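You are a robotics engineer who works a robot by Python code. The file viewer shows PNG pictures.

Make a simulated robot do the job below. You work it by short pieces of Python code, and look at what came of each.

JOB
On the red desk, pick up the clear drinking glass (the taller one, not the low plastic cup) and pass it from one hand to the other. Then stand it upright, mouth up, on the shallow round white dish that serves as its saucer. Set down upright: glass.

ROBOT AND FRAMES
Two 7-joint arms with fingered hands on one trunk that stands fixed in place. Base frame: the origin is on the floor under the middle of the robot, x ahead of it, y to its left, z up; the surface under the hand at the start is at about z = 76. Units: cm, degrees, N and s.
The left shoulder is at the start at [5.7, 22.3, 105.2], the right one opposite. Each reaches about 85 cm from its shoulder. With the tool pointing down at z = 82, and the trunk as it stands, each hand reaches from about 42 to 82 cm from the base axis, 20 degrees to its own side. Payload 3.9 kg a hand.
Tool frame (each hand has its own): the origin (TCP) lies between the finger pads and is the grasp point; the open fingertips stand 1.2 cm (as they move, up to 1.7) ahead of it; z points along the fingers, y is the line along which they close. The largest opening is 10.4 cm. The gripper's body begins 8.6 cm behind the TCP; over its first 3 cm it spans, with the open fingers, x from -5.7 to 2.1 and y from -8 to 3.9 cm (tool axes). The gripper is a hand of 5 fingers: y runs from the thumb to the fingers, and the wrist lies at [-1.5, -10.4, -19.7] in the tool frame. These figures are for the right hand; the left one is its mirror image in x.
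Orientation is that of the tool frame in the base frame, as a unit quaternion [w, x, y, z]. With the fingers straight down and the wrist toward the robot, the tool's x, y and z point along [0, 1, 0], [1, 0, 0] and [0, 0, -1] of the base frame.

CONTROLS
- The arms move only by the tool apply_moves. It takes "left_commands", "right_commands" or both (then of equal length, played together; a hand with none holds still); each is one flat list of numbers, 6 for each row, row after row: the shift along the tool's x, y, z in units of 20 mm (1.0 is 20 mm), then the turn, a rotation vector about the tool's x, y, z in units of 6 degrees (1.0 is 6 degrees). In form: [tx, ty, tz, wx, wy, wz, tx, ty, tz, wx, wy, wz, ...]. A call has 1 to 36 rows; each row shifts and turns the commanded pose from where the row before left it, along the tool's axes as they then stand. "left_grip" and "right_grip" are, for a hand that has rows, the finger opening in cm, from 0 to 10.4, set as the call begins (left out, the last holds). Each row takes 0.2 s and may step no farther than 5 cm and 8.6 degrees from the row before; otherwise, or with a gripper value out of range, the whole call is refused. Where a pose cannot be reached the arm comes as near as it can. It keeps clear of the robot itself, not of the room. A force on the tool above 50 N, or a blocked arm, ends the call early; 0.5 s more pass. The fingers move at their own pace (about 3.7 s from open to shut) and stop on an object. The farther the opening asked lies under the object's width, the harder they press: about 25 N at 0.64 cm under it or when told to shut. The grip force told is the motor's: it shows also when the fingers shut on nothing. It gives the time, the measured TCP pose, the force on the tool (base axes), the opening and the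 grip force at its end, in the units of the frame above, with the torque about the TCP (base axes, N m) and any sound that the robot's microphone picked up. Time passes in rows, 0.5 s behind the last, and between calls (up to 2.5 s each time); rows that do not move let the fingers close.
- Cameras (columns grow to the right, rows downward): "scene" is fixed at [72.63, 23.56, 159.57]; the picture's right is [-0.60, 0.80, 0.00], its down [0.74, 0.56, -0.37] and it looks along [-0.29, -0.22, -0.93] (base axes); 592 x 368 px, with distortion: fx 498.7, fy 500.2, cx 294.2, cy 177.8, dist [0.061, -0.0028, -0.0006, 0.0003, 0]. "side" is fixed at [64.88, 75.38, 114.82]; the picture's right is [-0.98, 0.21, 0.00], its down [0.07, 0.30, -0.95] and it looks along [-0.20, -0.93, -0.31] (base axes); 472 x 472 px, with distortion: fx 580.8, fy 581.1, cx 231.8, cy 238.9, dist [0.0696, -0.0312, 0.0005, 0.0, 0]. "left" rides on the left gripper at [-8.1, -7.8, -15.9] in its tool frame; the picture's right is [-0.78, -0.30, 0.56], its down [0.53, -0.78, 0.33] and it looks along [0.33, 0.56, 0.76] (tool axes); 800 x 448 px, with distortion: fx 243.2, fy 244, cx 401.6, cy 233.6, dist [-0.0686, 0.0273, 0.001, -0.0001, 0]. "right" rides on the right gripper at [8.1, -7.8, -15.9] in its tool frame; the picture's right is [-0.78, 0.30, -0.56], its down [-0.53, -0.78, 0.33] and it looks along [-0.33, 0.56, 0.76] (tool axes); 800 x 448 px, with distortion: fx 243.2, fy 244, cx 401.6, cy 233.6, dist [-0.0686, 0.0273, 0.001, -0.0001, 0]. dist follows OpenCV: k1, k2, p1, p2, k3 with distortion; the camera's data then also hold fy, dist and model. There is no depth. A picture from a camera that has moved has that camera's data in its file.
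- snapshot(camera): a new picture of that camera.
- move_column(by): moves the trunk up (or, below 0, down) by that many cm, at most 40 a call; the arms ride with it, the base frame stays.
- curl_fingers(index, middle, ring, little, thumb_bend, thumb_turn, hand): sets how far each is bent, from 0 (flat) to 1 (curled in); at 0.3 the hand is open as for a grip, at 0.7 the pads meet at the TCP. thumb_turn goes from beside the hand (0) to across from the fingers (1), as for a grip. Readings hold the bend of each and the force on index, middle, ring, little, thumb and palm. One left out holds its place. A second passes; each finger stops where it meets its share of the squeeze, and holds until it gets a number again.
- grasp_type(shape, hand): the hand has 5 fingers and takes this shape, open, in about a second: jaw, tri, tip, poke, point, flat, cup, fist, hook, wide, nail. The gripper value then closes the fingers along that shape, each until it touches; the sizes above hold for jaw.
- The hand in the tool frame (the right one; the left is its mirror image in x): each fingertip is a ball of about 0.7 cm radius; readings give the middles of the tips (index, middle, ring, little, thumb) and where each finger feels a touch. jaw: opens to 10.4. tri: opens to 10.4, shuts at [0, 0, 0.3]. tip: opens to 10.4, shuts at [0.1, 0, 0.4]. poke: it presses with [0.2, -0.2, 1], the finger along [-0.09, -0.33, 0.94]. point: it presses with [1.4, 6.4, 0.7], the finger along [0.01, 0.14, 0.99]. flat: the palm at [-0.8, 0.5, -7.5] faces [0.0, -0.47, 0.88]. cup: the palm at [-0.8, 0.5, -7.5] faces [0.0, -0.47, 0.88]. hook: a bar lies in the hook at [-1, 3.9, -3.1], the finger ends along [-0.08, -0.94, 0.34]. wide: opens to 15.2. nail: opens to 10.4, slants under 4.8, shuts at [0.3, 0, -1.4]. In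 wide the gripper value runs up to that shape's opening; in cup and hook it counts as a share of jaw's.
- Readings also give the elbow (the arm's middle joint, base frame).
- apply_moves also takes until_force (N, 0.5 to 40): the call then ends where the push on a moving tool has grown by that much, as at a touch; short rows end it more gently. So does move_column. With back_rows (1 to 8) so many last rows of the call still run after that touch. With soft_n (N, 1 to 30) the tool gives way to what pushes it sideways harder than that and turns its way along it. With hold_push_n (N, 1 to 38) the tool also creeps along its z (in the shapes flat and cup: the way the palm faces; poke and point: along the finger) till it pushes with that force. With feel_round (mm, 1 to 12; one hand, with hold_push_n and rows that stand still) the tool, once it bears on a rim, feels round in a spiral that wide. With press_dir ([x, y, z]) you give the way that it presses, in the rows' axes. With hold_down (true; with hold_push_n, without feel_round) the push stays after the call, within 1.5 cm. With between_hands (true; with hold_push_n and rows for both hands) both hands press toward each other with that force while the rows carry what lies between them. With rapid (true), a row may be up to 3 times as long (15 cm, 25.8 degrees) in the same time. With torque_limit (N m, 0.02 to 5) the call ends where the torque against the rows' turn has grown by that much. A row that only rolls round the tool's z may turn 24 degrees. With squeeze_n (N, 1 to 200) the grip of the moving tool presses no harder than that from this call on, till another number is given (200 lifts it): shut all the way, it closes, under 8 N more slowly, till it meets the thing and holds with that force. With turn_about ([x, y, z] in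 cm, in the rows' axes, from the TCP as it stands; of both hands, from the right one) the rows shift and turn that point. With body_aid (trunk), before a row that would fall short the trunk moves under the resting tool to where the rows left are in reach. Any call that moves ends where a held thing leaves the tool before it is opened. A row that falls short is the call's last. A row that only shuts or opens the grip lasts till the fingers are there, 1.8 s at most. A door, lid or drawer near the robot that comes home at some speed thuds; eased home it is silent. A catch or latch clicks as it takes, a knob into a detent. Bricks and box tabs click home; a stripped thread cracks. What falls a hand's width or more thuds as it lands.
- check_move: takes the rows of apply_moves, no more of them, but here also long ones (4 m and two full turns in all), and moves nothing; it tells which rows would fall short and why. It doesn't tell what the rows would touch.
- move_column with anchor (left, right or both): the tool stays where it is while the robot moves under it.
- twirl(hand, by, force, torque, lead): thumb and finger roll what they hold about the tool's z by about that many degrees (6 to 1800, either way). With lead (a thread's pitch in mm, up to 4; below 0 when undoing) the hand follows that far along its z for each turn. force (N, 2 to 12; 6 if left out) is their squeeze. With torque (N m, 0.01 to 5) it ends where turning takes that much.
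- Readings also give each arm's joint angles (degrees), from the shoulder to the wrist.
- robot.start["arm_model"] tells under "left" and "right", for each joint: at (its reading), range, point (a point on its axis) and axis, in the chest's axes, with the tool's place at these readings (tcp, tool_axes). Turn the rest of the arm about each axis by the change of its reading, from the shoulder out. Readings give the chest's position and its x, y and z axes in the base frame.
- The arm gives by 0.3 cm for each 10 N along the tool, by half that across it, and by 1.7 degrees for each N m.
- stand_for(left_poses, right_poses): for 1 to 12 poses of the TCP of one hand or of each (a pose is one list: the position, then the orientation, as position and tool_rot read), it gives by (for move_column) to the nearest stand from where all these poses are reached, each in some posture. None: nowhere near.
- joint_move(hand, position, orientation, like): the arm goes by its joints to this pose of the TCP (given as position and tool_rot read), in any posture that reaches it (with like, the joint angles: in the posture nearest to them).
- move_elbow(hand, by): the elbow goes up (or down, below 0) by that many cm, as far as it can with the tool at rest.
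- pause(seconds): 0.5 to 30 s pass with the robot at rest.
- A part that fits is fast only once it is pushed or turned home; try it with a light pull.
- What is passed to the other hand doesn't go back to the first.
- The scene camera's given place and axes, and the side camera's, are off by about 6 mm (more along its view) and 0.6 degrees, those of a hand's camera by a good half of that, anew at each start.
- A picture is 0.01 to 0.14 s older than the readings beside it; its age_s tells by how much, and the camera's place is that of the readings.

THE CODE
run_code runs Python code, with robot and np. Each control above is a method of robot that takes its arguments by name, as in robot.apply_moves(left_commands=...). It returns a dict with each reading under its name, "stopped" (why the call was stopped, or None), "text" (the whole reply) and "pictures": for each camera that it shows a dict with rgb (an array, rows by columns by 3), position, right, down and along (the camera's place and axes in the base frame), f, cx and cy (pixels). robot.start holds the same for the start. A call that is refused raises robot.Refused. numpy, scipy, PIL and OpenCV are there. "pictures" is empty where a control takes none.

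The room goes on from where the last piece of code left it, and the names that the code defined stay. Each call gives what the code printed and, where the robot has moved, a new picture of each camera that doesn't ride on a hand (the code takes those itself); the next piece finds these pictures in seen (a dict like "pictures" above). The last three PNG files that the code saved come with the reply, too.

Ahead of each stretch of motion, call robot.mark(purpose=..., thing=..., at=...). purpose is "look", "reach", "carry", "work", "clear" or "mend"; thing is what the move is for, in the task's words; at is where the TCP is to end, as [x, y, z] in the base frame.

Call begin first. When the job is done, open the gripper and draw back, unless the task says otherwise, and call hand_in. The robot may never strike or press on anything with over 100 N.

Request:
begin()

```text
The code runs in /workdir/runs/start0.
time_s: 0.0
left_position: [48.32, 25.2, 102.45]
left_tool_rot: [0.0, 0.707, 0.707, 0.001]
left_ft_force: [-0.2, -0.5, -0.2]
left_torque: [0.01, 0.01, 0.0]
left_width: 10.38
left_finger_force: 0.0
left_shape: jaw
left_bend: [0.3, 0.3, 0.3, 0.3, 0.3, 0.97]
left_finger forces: [0.1, 0.0, 0.0, 0.1, 0.1, 0.2]
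left_fingertips: [[-0.66, 5.84, 0.32], [1.07, 5.87, 0.37], [2.78, 5.99, 0.09], [4.28, 5.7, -1.89], [-0.05, -5.86, 0.21]]
left_joint angles: [83.3, 46.7, -31.9, 116.9, 63.8, -115.3, 46.2]
left_elbow: [28.39, 45.6, 100.36]
right_position: [51.1, -7.05, 96.78]
right_tool_rot: [-0.001, 0.708, 0.707, -0.001]
right_ft_force: [0.4, 0.8, 0.1]
right_torque: [0.02, -0.04, 0.03]
right_width: 10.41
right_finger_force: 0.0
right_shape: jaw
right_bend: [0.3, 0.3, 0.3, 0.3, 0.3, 0.97]
right_finger forces: [0.0, 0.0, 0.0, 0.0, 0.0, 0.1]
right_fingertips: [[0.64, 5.84, 0.4], [-1.08, 5.92, 0.44], [-2.74, 5.93, 0.09], [-4.28, 5.65, -1.89], [0.1, -5.92, 0.31]]
right_joint angles: [104.1, 30.2, -73.6, 110.8, -116.4, 98.4, -105.4]
right_elbow: [34.91, -37.41, 108.34]
trunk travel left (down, up): [-17.6, 21.6]
chest position: [2.11, 0.17, 105.78]
chest axes: [[0.9859, -0.0005, -0.1674], [0.0004, 1.0, -0.0007], [0.1674, 0.0007, 0.9859]]
at 0 s; pictures: scene, side
```

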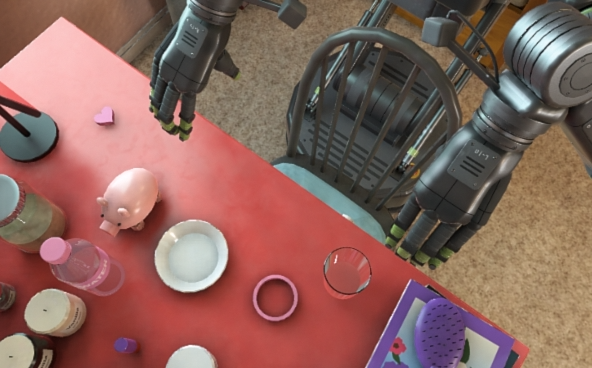

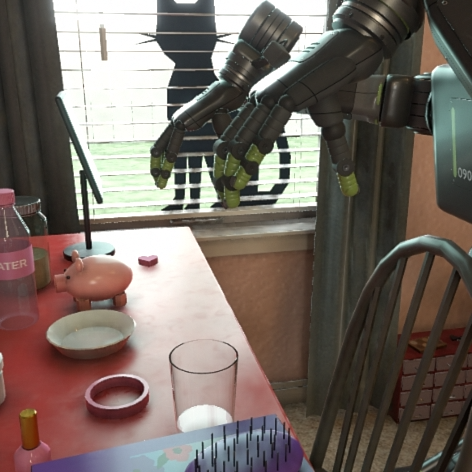

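```python
from PIL import Image
import cv2, json
print(robot.start.keys())
print(robot.start['arm_model'])
P={}
for c in ['scene','side','left','right']:
    r=robot.snapshot(camera=c)
    P[c]=r['pictures'][c]
    print(c,{k:v for k,v in P[c].items() if k!='rgb'})
def save(rgb,name,s=2,box=None):
    im=Image.fromarray(np.asarray(rgb).astype(np.uint8))
    if box: im=im.crop(box)
    im=im.resize((int(im.width*s),int(im.height*s)),Image.BICUBIC)
    im.save(name)
save(P['scene']['rgb'],'scene.png',2.5)
save(P['left']['rgb'],'left.png',2)
save(P['right']['rgb'],'right.png',2)
```

```text
dict_keys(['stopped', 'text', 'time_s', 'left_position', 'left_tool_rot', 'left_ft_force', 'left_torque', 'left_width', 'left_finger_force', 'left_shape', 'left_bend', 'left_finger forces', 'left_fingertips', 'left_joint angles', 'left_elbow', 'right_position', 'right_tool_rot', 'right_ft_force', 'right_torque', 'right_width', 'right_finger_force', 'right_shape', 'right_bend', 'right_finger forces', 'right_fingertips', 'right_joint angles', 'right_elbow', 'trunk travel left (down, up)', 'chest position', 'chest axes', 'pictures', 'arm_model'])
{'left': {'at': [83.32, 46.7, -31.85, 116.9, 63.78, -115.29, 46.16], 'range': [[-66.0, 170.0], [-23.0, 147.0], [-147.0, 147.0], [2.0, 144.0], [-164.0, 164.0], [-115.0, 115.0], [-172.0, 172.0]], 'point': [[3.76, 15.28, 0.05], [3.76, 22.23, 0.05], [10.46, 29.38, -0.71], [27.03, 45.35, -0.9], [29.83, 40.01, 6.93], [32.27, 26.59, 22.32], [36.27, 26.59, 18.55]], 'axis': [[0.0001, -1.0, -0.0007], [0.1142, -0.0007, 0.9935], [-0.6812, -0.728, 0.0778], [0.554, -0.582, -0.5953], [-0.1186, 0.6526, -0.7484], [-0.4945, -0.6924, -0.5254], [-0.7279, -0.0005, 0.6857]], 'slides': [False, False, False, False, False, False, False], 'tcp': [45.89, 25.1, 4.64], 'tool_axes':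 [[-0.0001, 1.0, 0.0006], [0.9857, 0.0, 0.1687], [0.1687, 0.0006, -0.9857]]}, 'right': {'at': [104.12, 30.23, -73.63, 110.81, -116.45, 98.37, -105.36], 'range': [[-66.0, 170.0], [-23.0, 147.0], [-147.0, 147.0], [2.0, 144.0], [-164.0, 164.0], [-115.0, 115.0], [-172.0, 172.0]], 'point': [[3.76, -15.43, 0.02], [3.77, -22.38, 0.02], [12.0, -27.33, 2.1], [32.0, -37.22, 7.76], [34.58, -28.34, 11.26], [36.12, -8.74, 17.25], [40.12, -8.74, 13.48]], 'axis': [[0.0001, -1.0, -0.0007], [0.2461, 0.0007, -0.9693], [0.8375, -0.5035, 0.2122], [-0.3736, -0.2443, 0.8948], [0.0751, 0.9536, 0.2917], [-0.6614, 0.2666, -0.7011], [0.7274, 0.0, -0.6862]], 'slides': [False, False, False, False, False, False, False], 'tcp': [49.73, -7.23, -0.44], 'tool_axes': [[0.0012, 1.0, 0.0012], [0.9858, -0.0014, 0.168], [0.168, 0.001, -0.9858]]}}
scene {'position': array([ 72.63,  23.56, 159.57]), 'right': array([-0.6025,  0.7981,  0.    ]), 'down': array([ 0.743 ,  0.5609, -0.3653]), 'along': array([-0.2915, -0.2201, -0.9309]), 'f': 498.7, 'cx': 294.2, 'cy': 177.8, 'fy': 500.2, 'dist': array([ 0.061 , -0.0028, -0.0006,  0.0003,  0.    ]), 'model': 'radial', 'age_s': 0.07}
side {'position': array([ 64.88,  75.38, 114.82]), 'right': array([-0.9774,  0.2115,  0.    ]), 'down': array([ 0.0653,  0.3016, -0.9512]), 'along': array([-0.2011, -0.9297, -0.3086]), 'f': 580.8, 'cx': 231.8, 'cy': 238.9, 'fy': 581.1, 'dist': array([ 0.0696, -0.0312,  0.0005,  0.    ,  0.    ]), 'model': 'radial', 'age_s': 0.096}
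left {'position': array([ 40.51,  17.25, 118.41]), 'right': array([-0.2977, -0.776 , -0.5561]), 'down': array([-0.776 ,  0.536 , -0.3324]), 'along': array([ 0.556 ,  0.3326, -0.7618]), 'f': 243.2, 'cx': 401.6, 'cy': 233.6, 'fy': 244.0, 'dist': array([-0.0686,  0.0273,  0.001 , -0.0001,  0.    ]), 'model': 'radial', 'age_s': 0.028}
right {'position': array([ 43.36,   0.98, 112.74]), 'right': array([ 0.2946, -0.7765,  0.5571]), 'down': array([-0.7782, -0.5333, -0.3316]), 'along': array([ 0.5545, -0.3358, -0.7613]), 'f': 243.2, 'cx': 401.6, 'cy': 233.6, 'fy': 244.0, 'dist': array([-0.0686,  0.0273,  0.001 , -0.0001,  0.    ]), 'model': 'radial', 'age_s': 0.031}
at 0 s; pictures: scene.png, left.png, right.png
```

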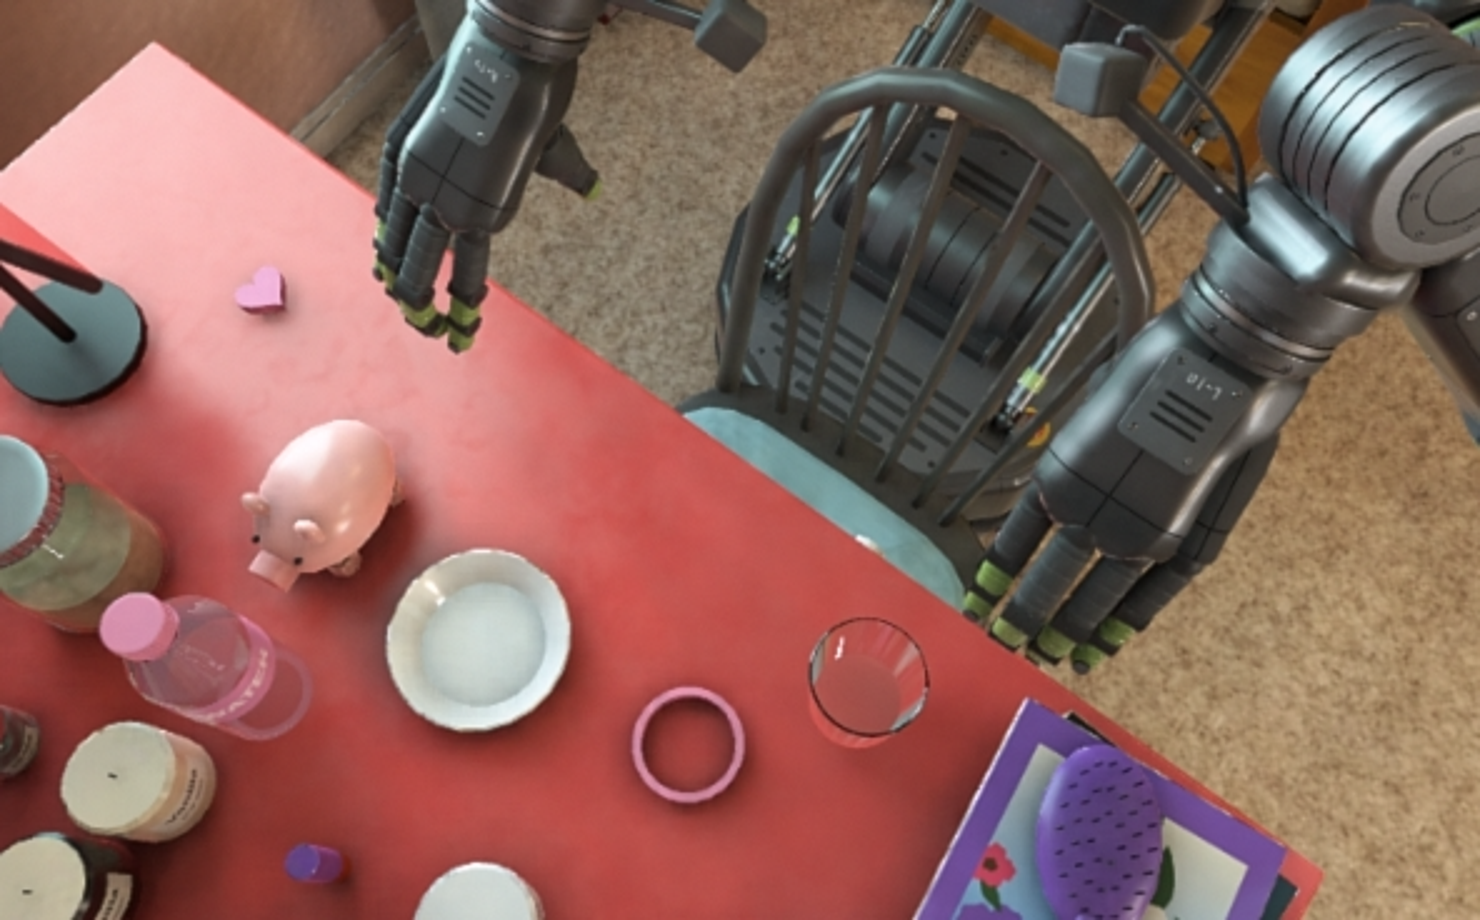

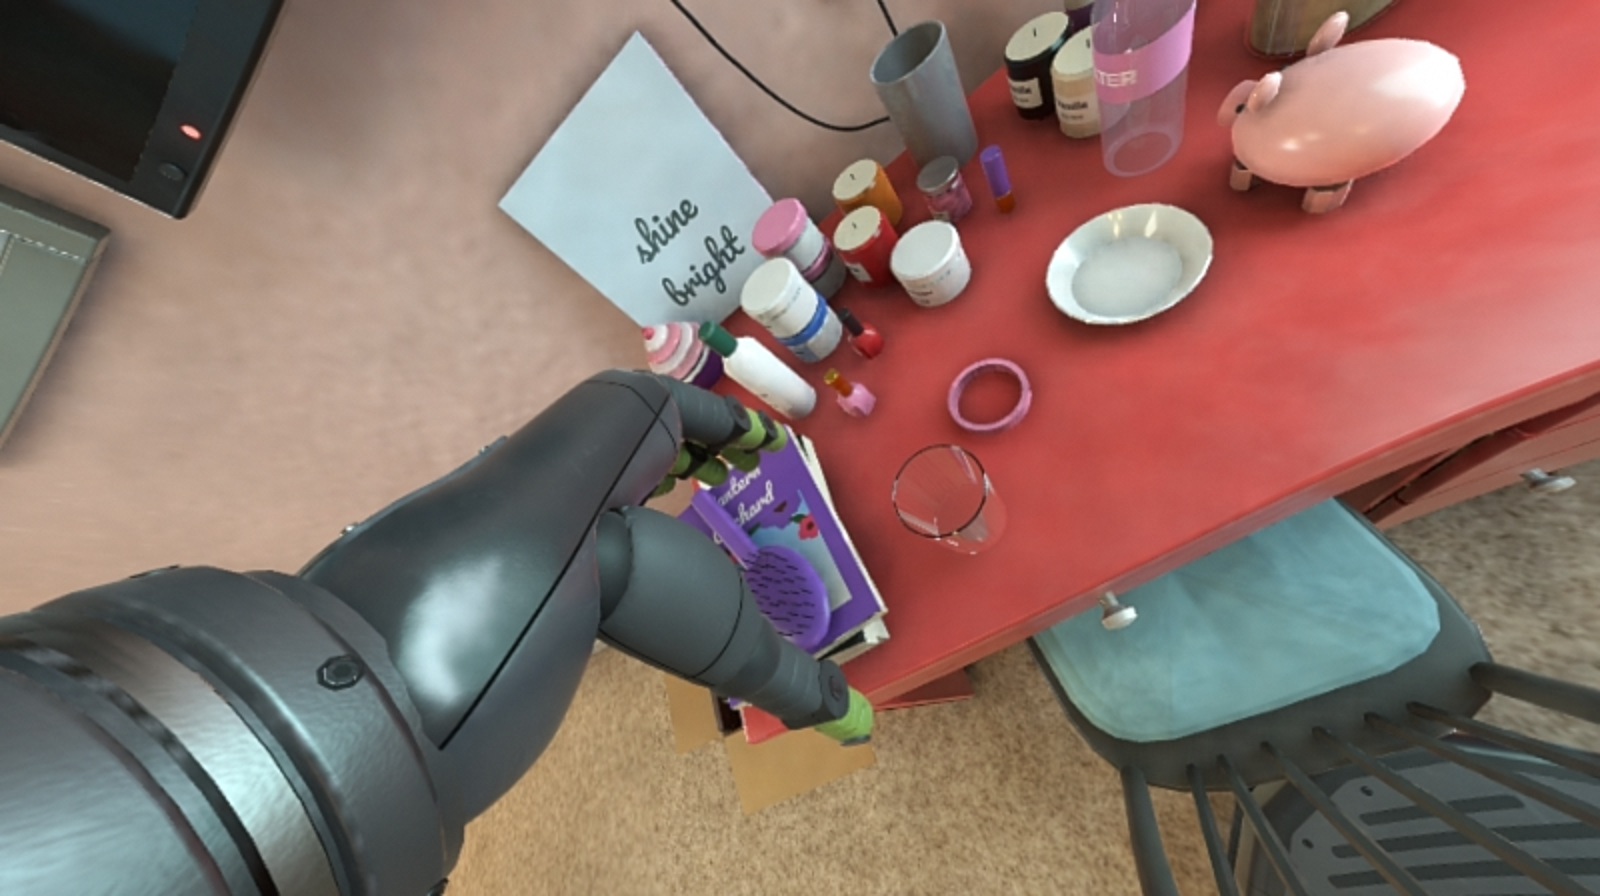

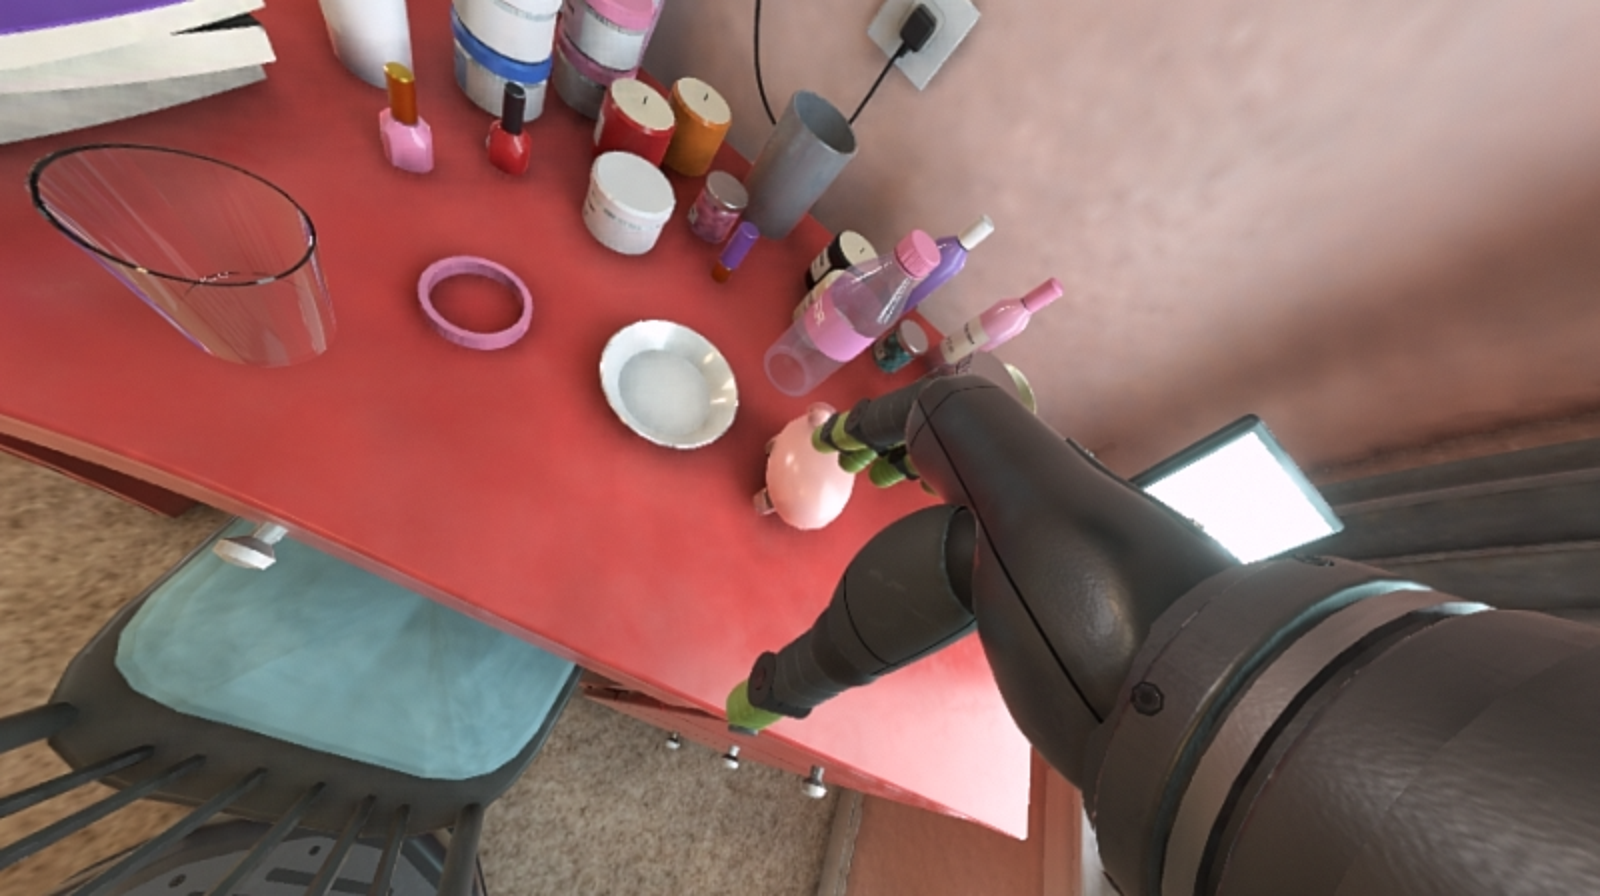

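```python
from PIL import ImageDraw
def crop(rgb,box,s):
    im=Image.fromarray(np.asarray(rgb).astype(np.uint8)).crop(box)
    return im.resize((int(im.width*s),int(im.height*s)),Image.BICUBIC)
a=crop(P['side']['rgb'],(150,325,270,445),8); a.save('a.png')
a=crop(P['scene']['rgb'],(310,235,390,315),10); a.save('b.png')
a=crop(P['right']['rgb'],(0,55,190,200),6); a.save('c.png')
```

```text
at 0 s; pictures: a.png, b.png, c.png
```

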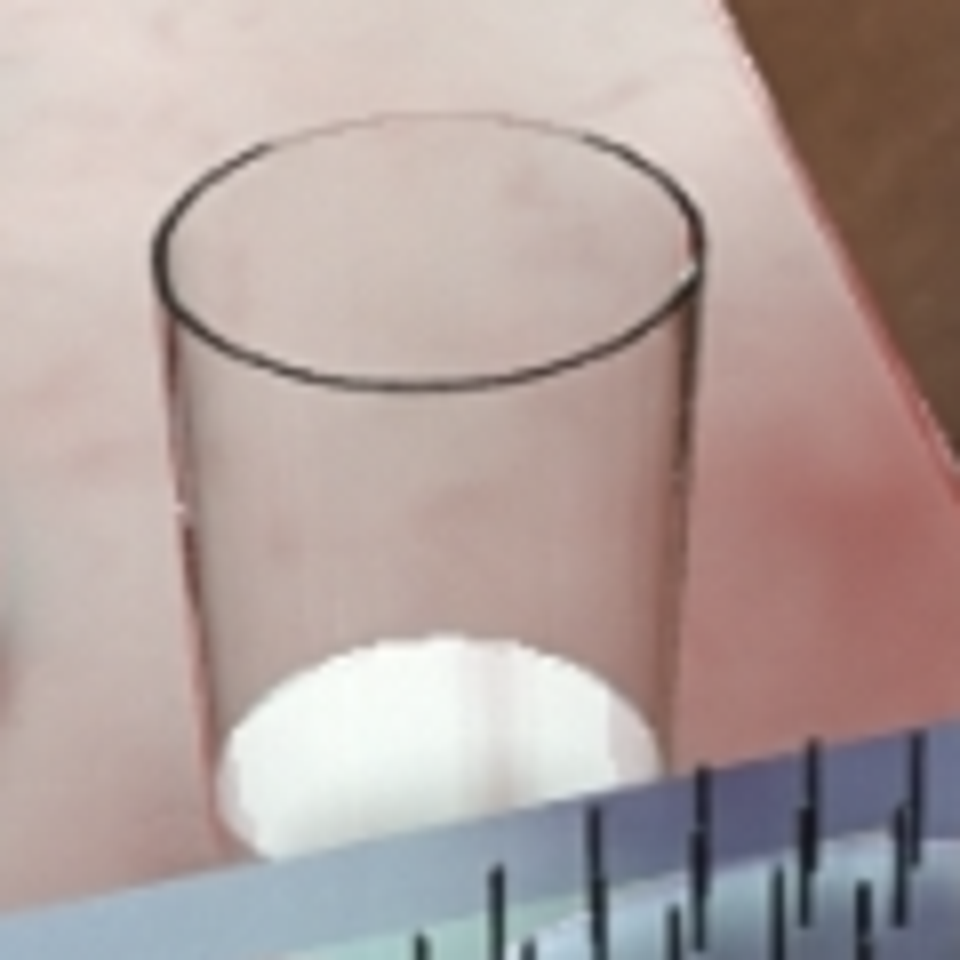

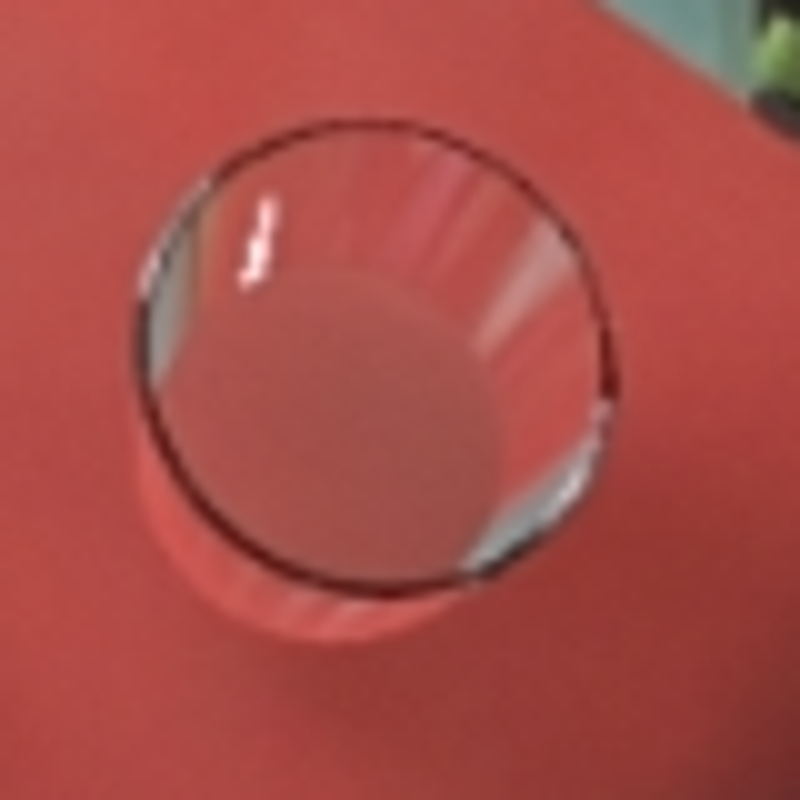

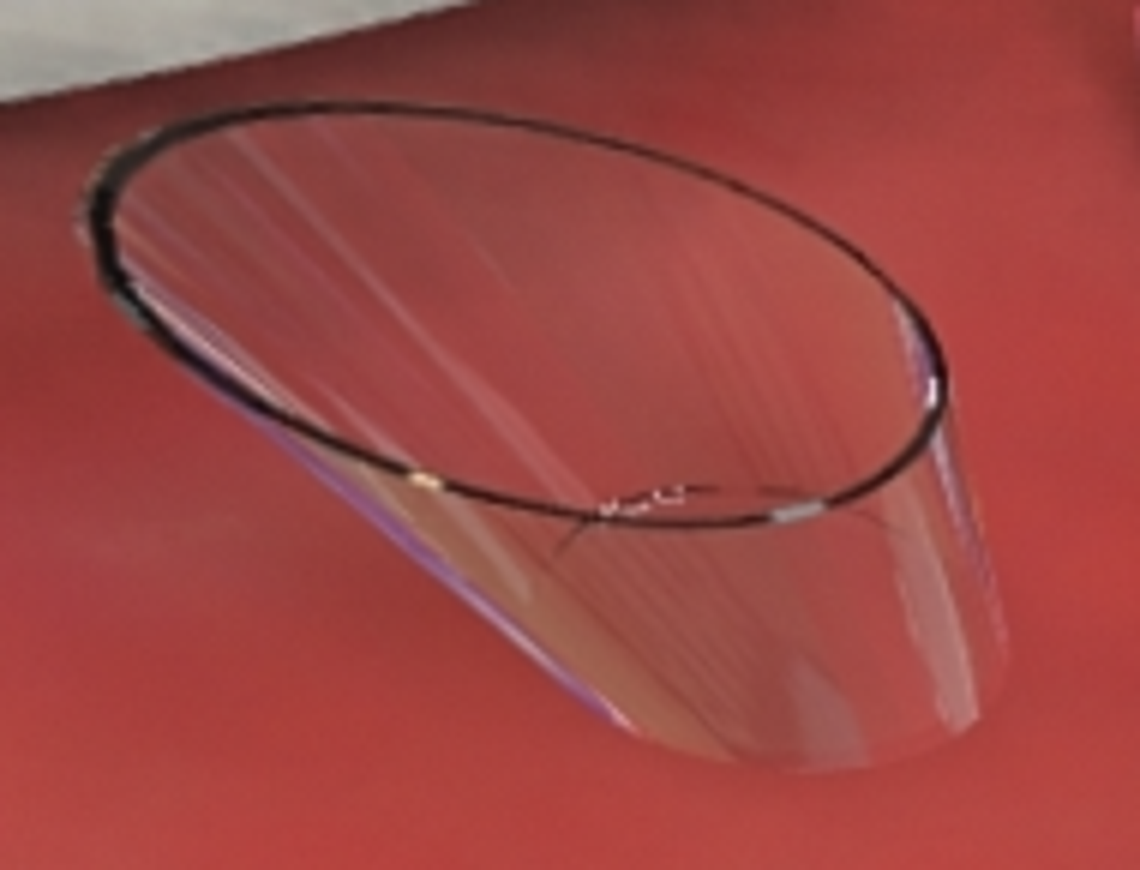

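```python
crop(P['left']['rgb'],(435,210,515,290),10).save('a.png')
ims=[crop(P['scene']['rgb'],(145,210,240,300),7),crop(P['side']['rgb'],(40,290,145,380),7)]
def hcat(ims):
    W=sum(i.width for i in ims);H=max(i.height for i in ims);o=Image.new('RGB',(W,H));x=0
    for i in ims:o.paste(i,(x,0));x+=i.width
    return o
hcat(ims).save('b.png')
hcat([crop(P['left']['rgb'],(515,90,615,180),7),crop(P['right']['rgb'],(290,145,380,235),7)]).save('c.png')
```

```text
at 0 s; pictures: a.png, b.png, c.png
```

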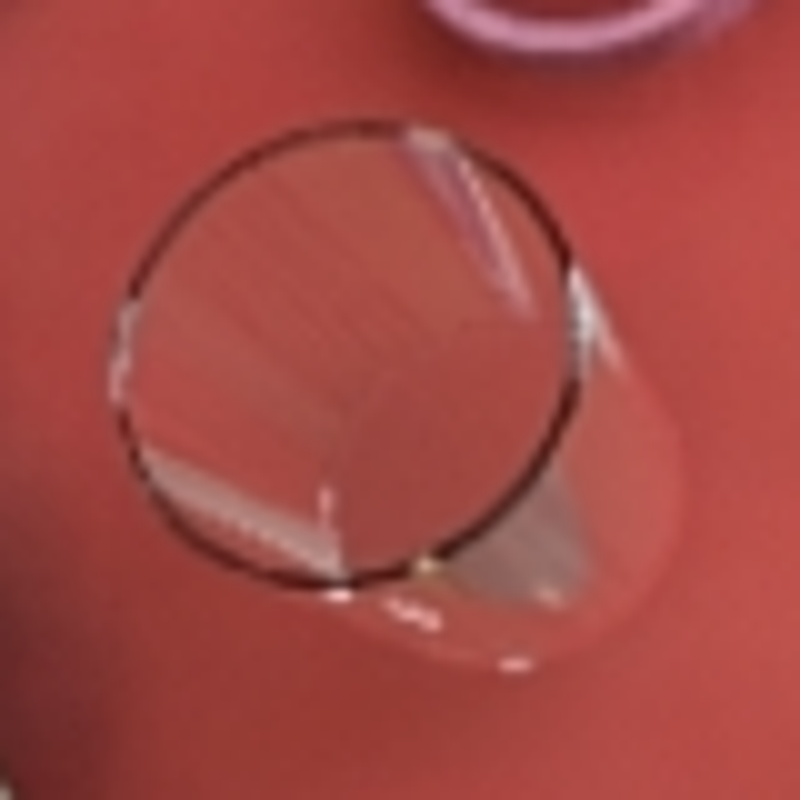

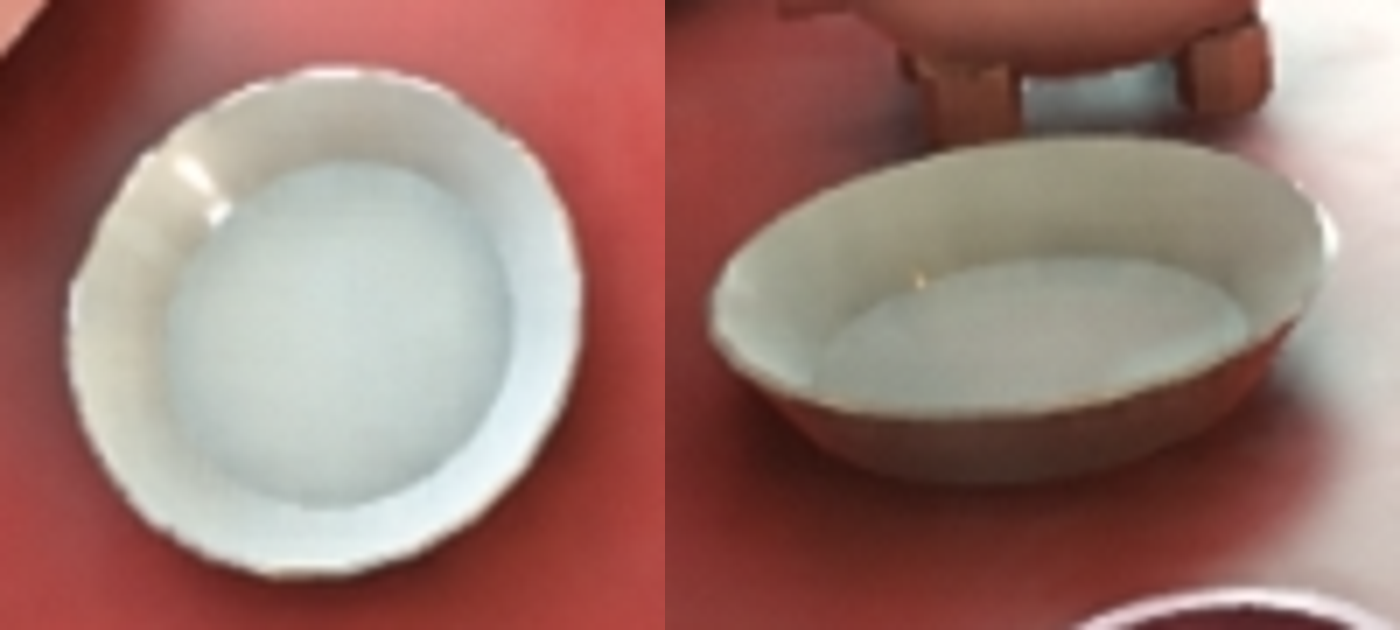

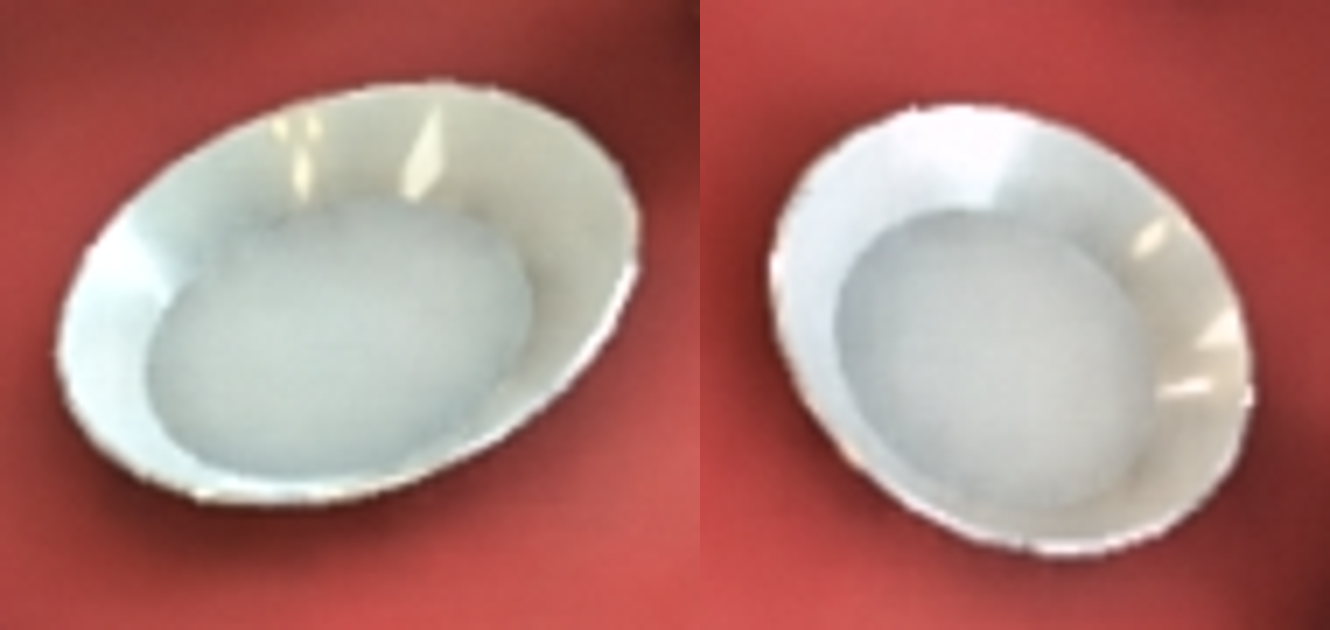

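```python
from scipy.optimize import least_squares
from scipy.spatial.transform import Rotation as Rot, Slerp
def K(c): return np.array([[c['f'],0,c['cx']],[0,c.get('fy',c['f']),c['cy']],[0,0,1]])
def RC(c): return np.array([c['right'],c['down'],c['along']]).T
def proj(c,X):
    X=np.atleast_2d(X).astype(float); Y=(X-c['position'])@RC(c)
    uv,_=cv2.projectPoints(Y.reshape(-1,1,3),np.zeros(3),np.zeros(3),K(c),np.array(c['dist'],float))
    return uv.reshape(-1,2)
def rays(c,uv):
    uv=np.atleast_2d(uv).astype(float)
    n=cv2.undistortPointsIter(uv.reshape(-1,1,2),K(c),np.array(c['dist'],float),None,None,(3,100,1e-10)).reshape(-1,2)
    d=np.c_[n,np.ones(len(n))]@RC(c).T
    return d/np.linalg.norm(d,axis=1)[:,None]
def onz(c,uv,z):
    d=rays(c,uv); t=(z-c['position'][2])/d[:,2]; return c['position']+d*t[:,None]
def tri(obs):
    A=np.zeros((3,3));b=np.zeros(3)
    for c,uv in obs:
        d=rays(c,uv)[0];M=np.eye(3)-np.outer(d,d);A+=M;b+=M@c['position']
    X=np.linalg.solve(A,b)
    return X,[np.round(proj(c,X)[0]-uv,1) for c,uv in obs]
def uc(pts,o,s): return np.array(pts,float)/s+np.array(o)-0.5
rim={'side':uc([(158,265),(200,188),(270,148),(430,116),(590,139),(670,188),(700,245),(660,313),(560,367),(430,387),(300,376),(200,332)],(150,325),8),
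'scene':uc([(370,124),(250,155),(165,245),(141,340),(170,460),(250,548),(390,590),(490,570),(570,505),(610,380),(580,262),(490,163)],(310,235),10),
'right':uc([(100,220),(150,148),(330,106),(520,123),(720,180),(870,270),(938,385),(890,473),(690,525),(520,503),(330,440),(200,362),(120,285)],(0,55),6),
'left':uc([(360,128),(250,160),(170,235),(120,350),(140,468),(210,550),(320,584),(440,555),(530,480),(580,380),(565,255),(500,170)],(435,210),10)}
base={'scene':uc([(140,470),(170,560),(240,622),(330,642),(420,622)],(310,235),10),
'right':uc([(640,735),(720,760),(810,772),(900,760),(980,718),(1008,665)],(0,55),6),
'left':uc([(685,480),(670,560),(620,625),(520,668)],(435,210),10)}
ibase={'side':uc([(220,785),(260,705),(340,652),(440,635),(540,652),(620,700),(662,765),(250,845)],(150,325),8),
'scene':uc([(330,270),(420,295),(480,360),(502,440)],(310,235),10)}
drim={'scene':uc([(340,66),(220,100),(120,190),(68,330),(95,455),(180,545),(310,580),(440,545),(540,440),(582,300),(550,180),(460,95)],(145,210),7),
'side':uc(np.array([(708,315),(760,235),(900,163),(1080,135),(1230,150),(1310,195),(1337,240),(1290,320),(1180,380),(1000,418),(850,415),(750,375)])-[665,0],(40,290),7),
'left':uc([(56,355),(100,240),(220,135),(420,80),(560,115),(640,230),(600,345),(480,445),(300,503),(180,492),(90,440)],(515,90),7),
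'right':uc(np.array([(770,270),(810,180),(950,104),(1080,135),(1190,235),(1252,390),(1200,500),(1070,556),(930,525),(820,420)])-[700,0],(290,145),7)}
dfl={'scene':uc([(350,160),(240,200),(165,330),(200,450),(320,508),(440,465),(513,330),(470,210)],(145,210),7),
'side':uc(np.array([(820,360),(920,285),(1080,255),(1190,272),(1248,325)])-[665,0],(40,290),7),
'left':uc([(147,375),(190,280),(370,200),(490,225),(533,305),(490,395),(290,477),(190,450)],(515,90),7),
'right':uc(np.array([(835,320),(870,243),(970,208),(1080,250),(1155,380),(1120,475),(1030,508),(900,450)])-[700,0],(290,145),7)}
def circ_res(c,uv,p):
    X=onz(c,uv,p[2]); v=X[:,:2]-p[:2]; v/=np.linalg.norm(v,axis=1)[:,None]
    Q=np.c_[p[:2]+p[3]*v,np.full(len(v),p[2])]
    T=Q+0.01*np.c_[-v[:,1],v[:,0],np.zeros(len(v))]
    q=proj(c,Q);t=proj(c,T)-q;t/=np.linalg.norm(t,axis=1)[:,None]
    e=uv-q; return e[:,0]*t[:,1]-e[:,1]*t[:,0]
def adj(c,d):
    o=dict(c);R=RC(c);o['position']=c['position']+R@d[:3];R=R@Rot.from_rotvec(np.radians(d[3:])).as_matrix()
    o['right'],o['down'],o['along']=R.T;return o
cams=['scene','side','left','right']
sig={'scene':np.array([.4,.4,.7,.4,.4,.4]),'side':np.array([.4,.4,.7,.4,.4,.4]),'left':np.array([.22,.22,.35,.22,.22,.22]),'right':np.array([.22,.22,.35,.22,.22,.22])}
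sets=[rim,base,ibase,drim,dfl]
x0=np.array([[56,21,86,3.7],[56,21,76,3],[56,21,77,3],[68,-1,78,6],[68,-1,76.5,4]])
def res(x):
    cs=x[:20].reshape(5,4);ds=x[20:].reshape(4,6)
    C={n:adj(P[n],d) for n,d in zip(cams,ds)}
    r=[]
    for s,p in zip(sets,cs):
        for n,uv in s.items(): r+=list(circ_res(C[n],uv,p)/0.5)
    for n,d in zip(cams,ds): r+=list(d/sig[n])
    r+=list((cs[0,:2]-cs[1,:2])/0.02)+list((cs[0,:2]-cs[2,:2])/0.02)+list((cs[3,:2]-cs[4,:2])/0.02)
    return np.array(r)
s=least_squares(res,np.r_[x0.ravel(),np.zeros(24)])
np.set_printoptions(precision=2,suppress=True,linewidth=150)
print(s.x[:20].reshape(5,4));print(s.x[20:].reshape(4,6));print(np.sqrt(np.mean(s.fun**2)))
print(np.sqrt(np.diag(np.linalg.inv(s.jac.T@s.jac)))[:20].reshape(5,4))
DS=dict(zip(cams,s.x[20:].reshape(4,6)))
C0={n:adj(P[n],DS[n]) for n in cams}
```

```text
[[56.35 22.12 84.47  3.52]
 [56.36 22.13 76.09  3.12]
 [56.35 22.12 76.58  2.95]
 [68.44 -0.12 78.05  6.04]
 [68.44 -0.12 76.28  4.16]]
[[ 0.31  0.21 -0.5  -0.33  0.25 -0.09]
 [ 0.13 -0.05 -0.31 -0.15 -0.01  0.23]
 [ 0.39 -0.02  0.36 -0.07  0.07 -0.13]
 [ 0.07 -0.19 -0.55 -0.16 -0.06  0.21]]
0.5993213873249624
[[0.19 0.18 0.31 0.03]
 [0.2  0.18 0.39 0.05]
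 [0.2  0.18 0.37 0.03]
 [0.27 0.21 0.38 0.05]
 [0.27 0.21 0.39 0.04]]
at 0 s; pictures: none, as the robot has not moved
```

```python
save(P['side']['rgb'],'side.png',3)
S,D,L,R_=C0['scene'],C0['side'],C0['left'],C0['right']
s25=lambda p:np.array(p)/2.5-0.5
s2=lambda p:np.array(p)/2-0.5
print('desk edge',onz(S,s25([(155,43),(680,412),(1060,685),(1322,872)]),76))
print('book corner',tri([(S,s25((1028,698))),(L,s2((884,610)))]))
print('book far corner',tri([(L,s2((787,428))),(R_,s2((255,-5)))]))
print('bottle cap',tri([(S,s25((135,622))),(R_,s2((922,250)))]))
print('bottle base',onz(S,s25((265,690)),76),onz(L,s2((1140,150)),76))
print('pig',tri([(S,s25((328,495))),(L,s2((1345,112))),(R_,s2((808,470))),(D,(98,277))]))
print('brush',tri([(S,s25((1100,840))),(L,s2((785,597)))]))
print('bracelet',tri([(S,s25((688,744))),(L,s2((988,394)))]))
```

```text
desk edge [[ 47.3  -53.34  76.  ]
 [ 47.06  -0.05  76.  ]
 [ 47.26  32.39  76.  ]
 [ 47.31  51.4   76.  ]]
book corner (array([51.04, 30.59, 82.22]), [array([-0.3, -0. ]), array([-0.1,  0.2])])
book far corner (array([72.38, 33.03, 81.7 ]), [array([0.2, 0.3]), array([ 0.1, -0.5])])
bottle cap (array([79.27, -9.42, 95.8 ]), [array([0.4, 0.3]), array([0.4, 0.1])])
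bottle base [[79.4  -9.68 76.  ]] [[79.64 -9.5  76.  ]]
pig (array([ 67.26, -14.18,  80.07]), [array([-0.7, -0.9]), array([-7.3,  3.4]), array([1.3, 1.2]), array([ 1.1, -0.3])])
brush (array([55.72, 38.2 , 83.18]), [array([0., 0.]), array([ 0., -0.])])
bracelet (array([65.45, 15.  , 77.02]), [array([-0.2, -0.1]), array([-0.2,  0.1])])
at 0 s; pictures: side.png
```

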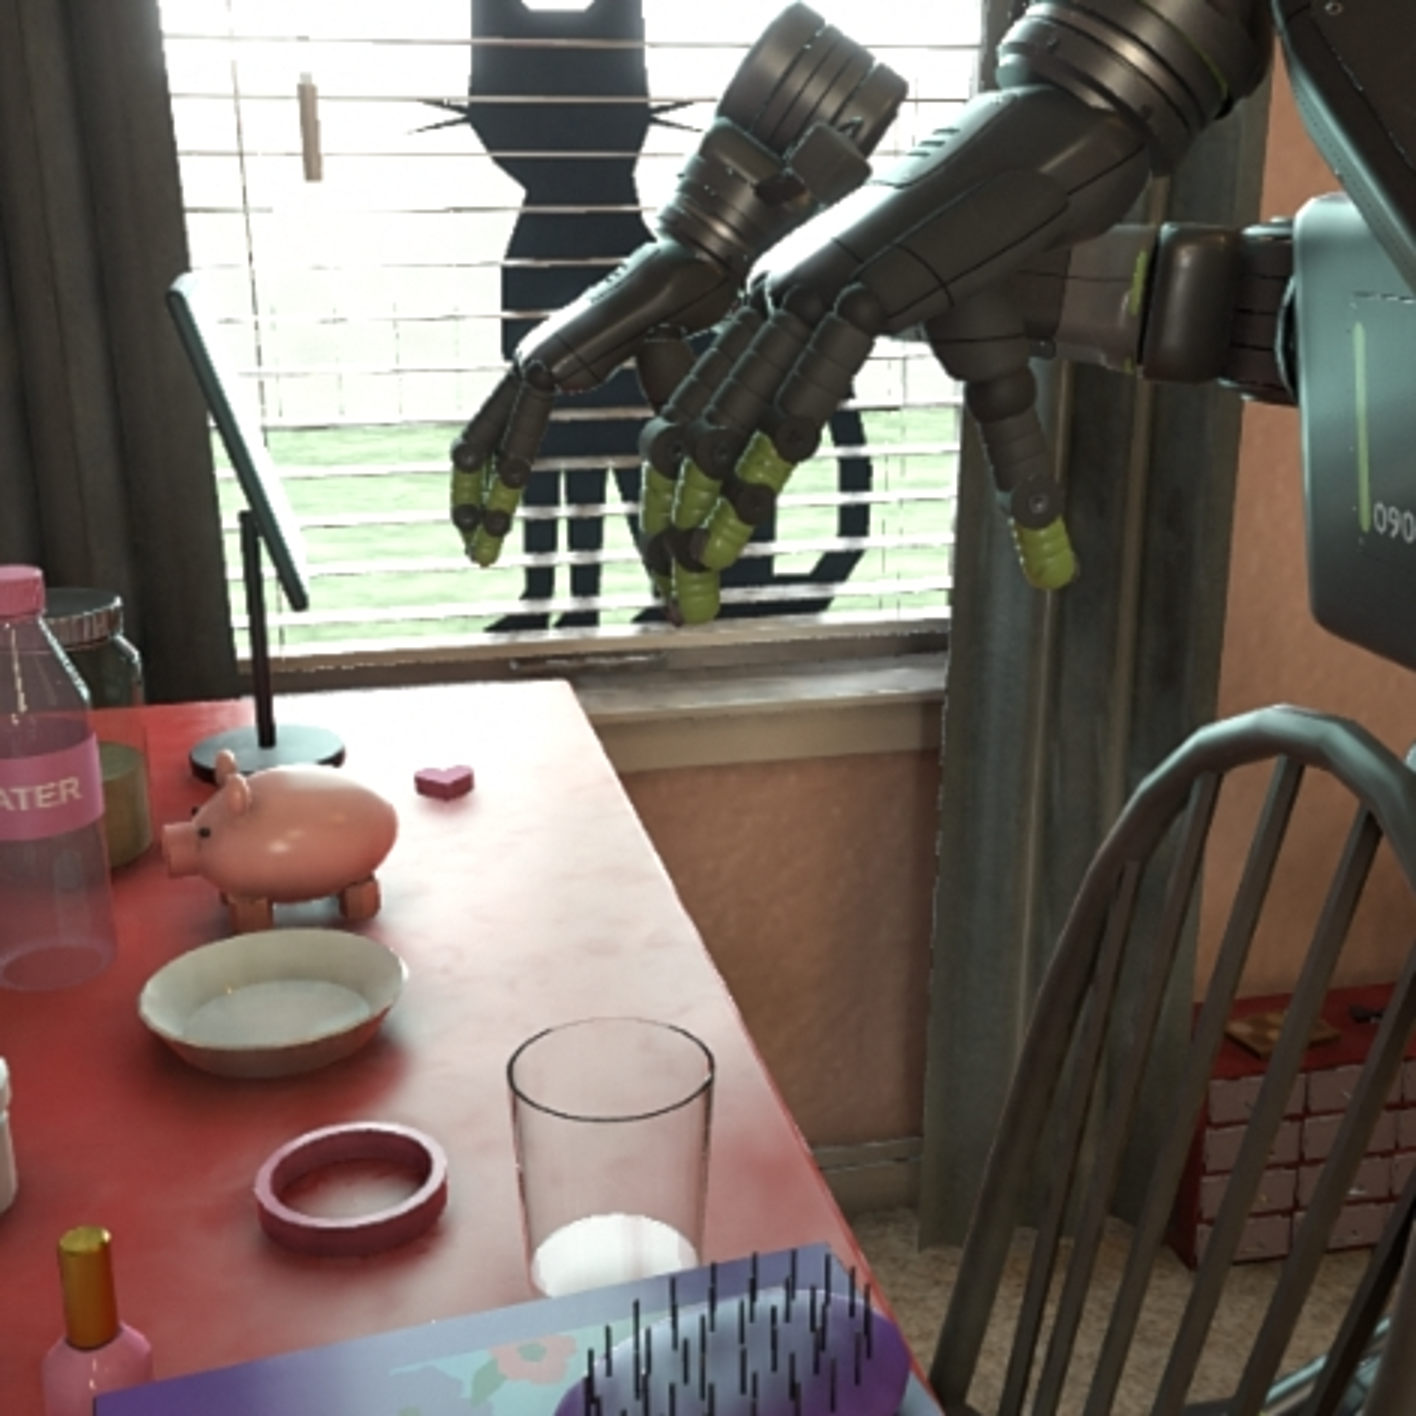

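```python
s3=lambda p:np.array(p)/3-0.5
for a in [(815,150),(880,112),(962,120),(1038,168),(1093,230),(1118,310)]:
    for b in [(1135,865),(1212,772),(1292,760),(1370,815)]:
        X,e=tri([(S,s25(a)),(D,s3(b))])
        if np.abs(e).max()<6: print(a,b,X,e)
def ony(c,uv,y):
    d=rays(c,uv); t=(y-c['position'][1])/d[:,1]; return c['position']+d*t[:,None]
def q2R(q): return Rot.from_quat([q[1],q[2],q[3],q[0]]).as_matrix()
def R2q(R):
    q=Rot.from_matrix(R).as_quat(); return [float(q[3]),float(q[0]),float(q[1]),float(q[2])]
st=robot.start
pl=np.array(st['left_position']);Rl=q2R(st['left_tool_rot'])
for n,p,y in [('mcp',(775,295),26.3),('pip',(665,440),26.3),('dip',(665,545),26.3),('tip',(695,600),27),('l mcp',(855,305),29.5),('l pip',(795,435),29.5),('l tip',(722,548),29.5),('tb',(975,330),25.2),('t1',(1000,395),25.2),('tip',(1037,500),25.2),('tt',(1048,562),25.2),('palm',(900,330),28),('wrist',(1090,100),26.7)]:
    print(n,(ony(D,s3(p),y)[0]-pl)@Rl)
AM=st['arm_model']
def fk(h,q,cp=None,cA=None):
    m=AM[h];cp=np.array(st['chest position']) if cp is None else np.array(cp);cA=np.array(st['chest axes']).T if cA is None else np.array(cA).T
    T=np.eye(4);pts=[]
    for i in range(7):
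        p=np.array(m['point'][i]);a=np.array(m['axis'][i]);a/=np.linalg.norm(a)
        pts.append(T[:3,:3]@p+T[:3,3])
        R=Rot.from_rotvec(a*np.radians(q[i]-m['at'][i])).as_matrix()
        M=np.eye(4);M[:3,:3]=R;M[:3,3]=p-R@p;T=T@M
    p=T[:3,:3]@np.array(m['tcp'])+T[:3,3];R=T[:3,:3]@np.array(m['tool_axes']).T
    return cp+cA@p,cA@R,cp+np.array(pts)@cA.T
for h in ['left','right']: print(fk(h,st[h+'_joint angles']))
```

```text
(815, 150) (1135, 865) [23.68 -4.6  77.87] [array([ 1.3, -1.3]), array([-2.1,  0.8])]
(880, 112) (1212, 772) [22.13 -0.39 84.52] [array([ 1.8, -1.7]), array([-2.8,  1.1])]
(962, 120) (1292, 760) [21.19  5.35 87.14] [array([ 1.2, -1.1]), array([-1.9,  0.8])]
(1038, 168) (1292, 760) [24.41 11.93 90.08] [array([-3.1,  2.6]), array([ 4.6, -2.2])]
(1038, 168) (1370, 815) [21.03 11.55 86.72] [array([ 1.2, -1. ]), array([-2. ,  0.8])]
(1093, 230) (1292, 760) [27.75 17.38 92.25] [array([-3.6,  3. ]), array([ 5.5, -2.6])]
(1093, 230) (1370, 815) [24.83 17.29 89.29] [array([ 0.6, -0.5]), array([-1. ,  0.4])]
(1118, 310) (1292, 760) [31.39 21.75 93.62] [array([ 1.3, -1. ]), array([-2.1,  0.9])]
mcp [ 1.11  3.51 -8.46]
pip [ 1.11  6.74 -4.47]
dip [ 1.1   6.76 -1.39]
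tip [1.8  6.02 0.14]
l mcp [ 4.31  2.13 -8.41]
l pip [ 4.31  3.74 -4.99]
l tip [ 4.3   5.79 -1.94]
tb [ 0.01 -2.98 -7.22]
t1 [ 0.01 -3.89 -5.26]
tip [ 0.   -5.3  -1.98]
tt [-0.   -5.79  0.02]
palm [ 2.81  0.33 -7.56]
wrist [  1.52  -5.47 -13.59]
(array([ 48.13,  25.24, 102.61]), array([[ 0.,  1., -0.],
       [ 1., -0., -0.],
       [ 0., -0., -1.]]), array([[  5.83,  15.45, 105.19],
       [  5.83,  22.4 , 105.18],
       [ 12.31,  29.54, 103.31],
       [ 28.63,  45.5 , 100.33],
       [ 32.7 ,  40.16, 107.57],
       [ 37.69,  26.74, 122.34],
       [ 41.  ,  26.74, 117.94]]))
(array([51.04, -7.07, 97.02]), array([[ 0.,  1., -0.],
       [ 1., -0., -0.],
       [ 0., -0., -1.]]), array([[  5.81, -15.26, 105.18],
       [  5.82, -22.21, 105.18],
       [ 14.28, -27.16, 105.86],
       [ 34.95, -37.05, 108.09],
       [ 38.08, -28.16, 111.11],
       [ 40.6 ,  -8.56, 116.75],
       [ 43.91,  -8.57, 112.36]]))
at 0 s; pictures: none, as the robot has not moved
```

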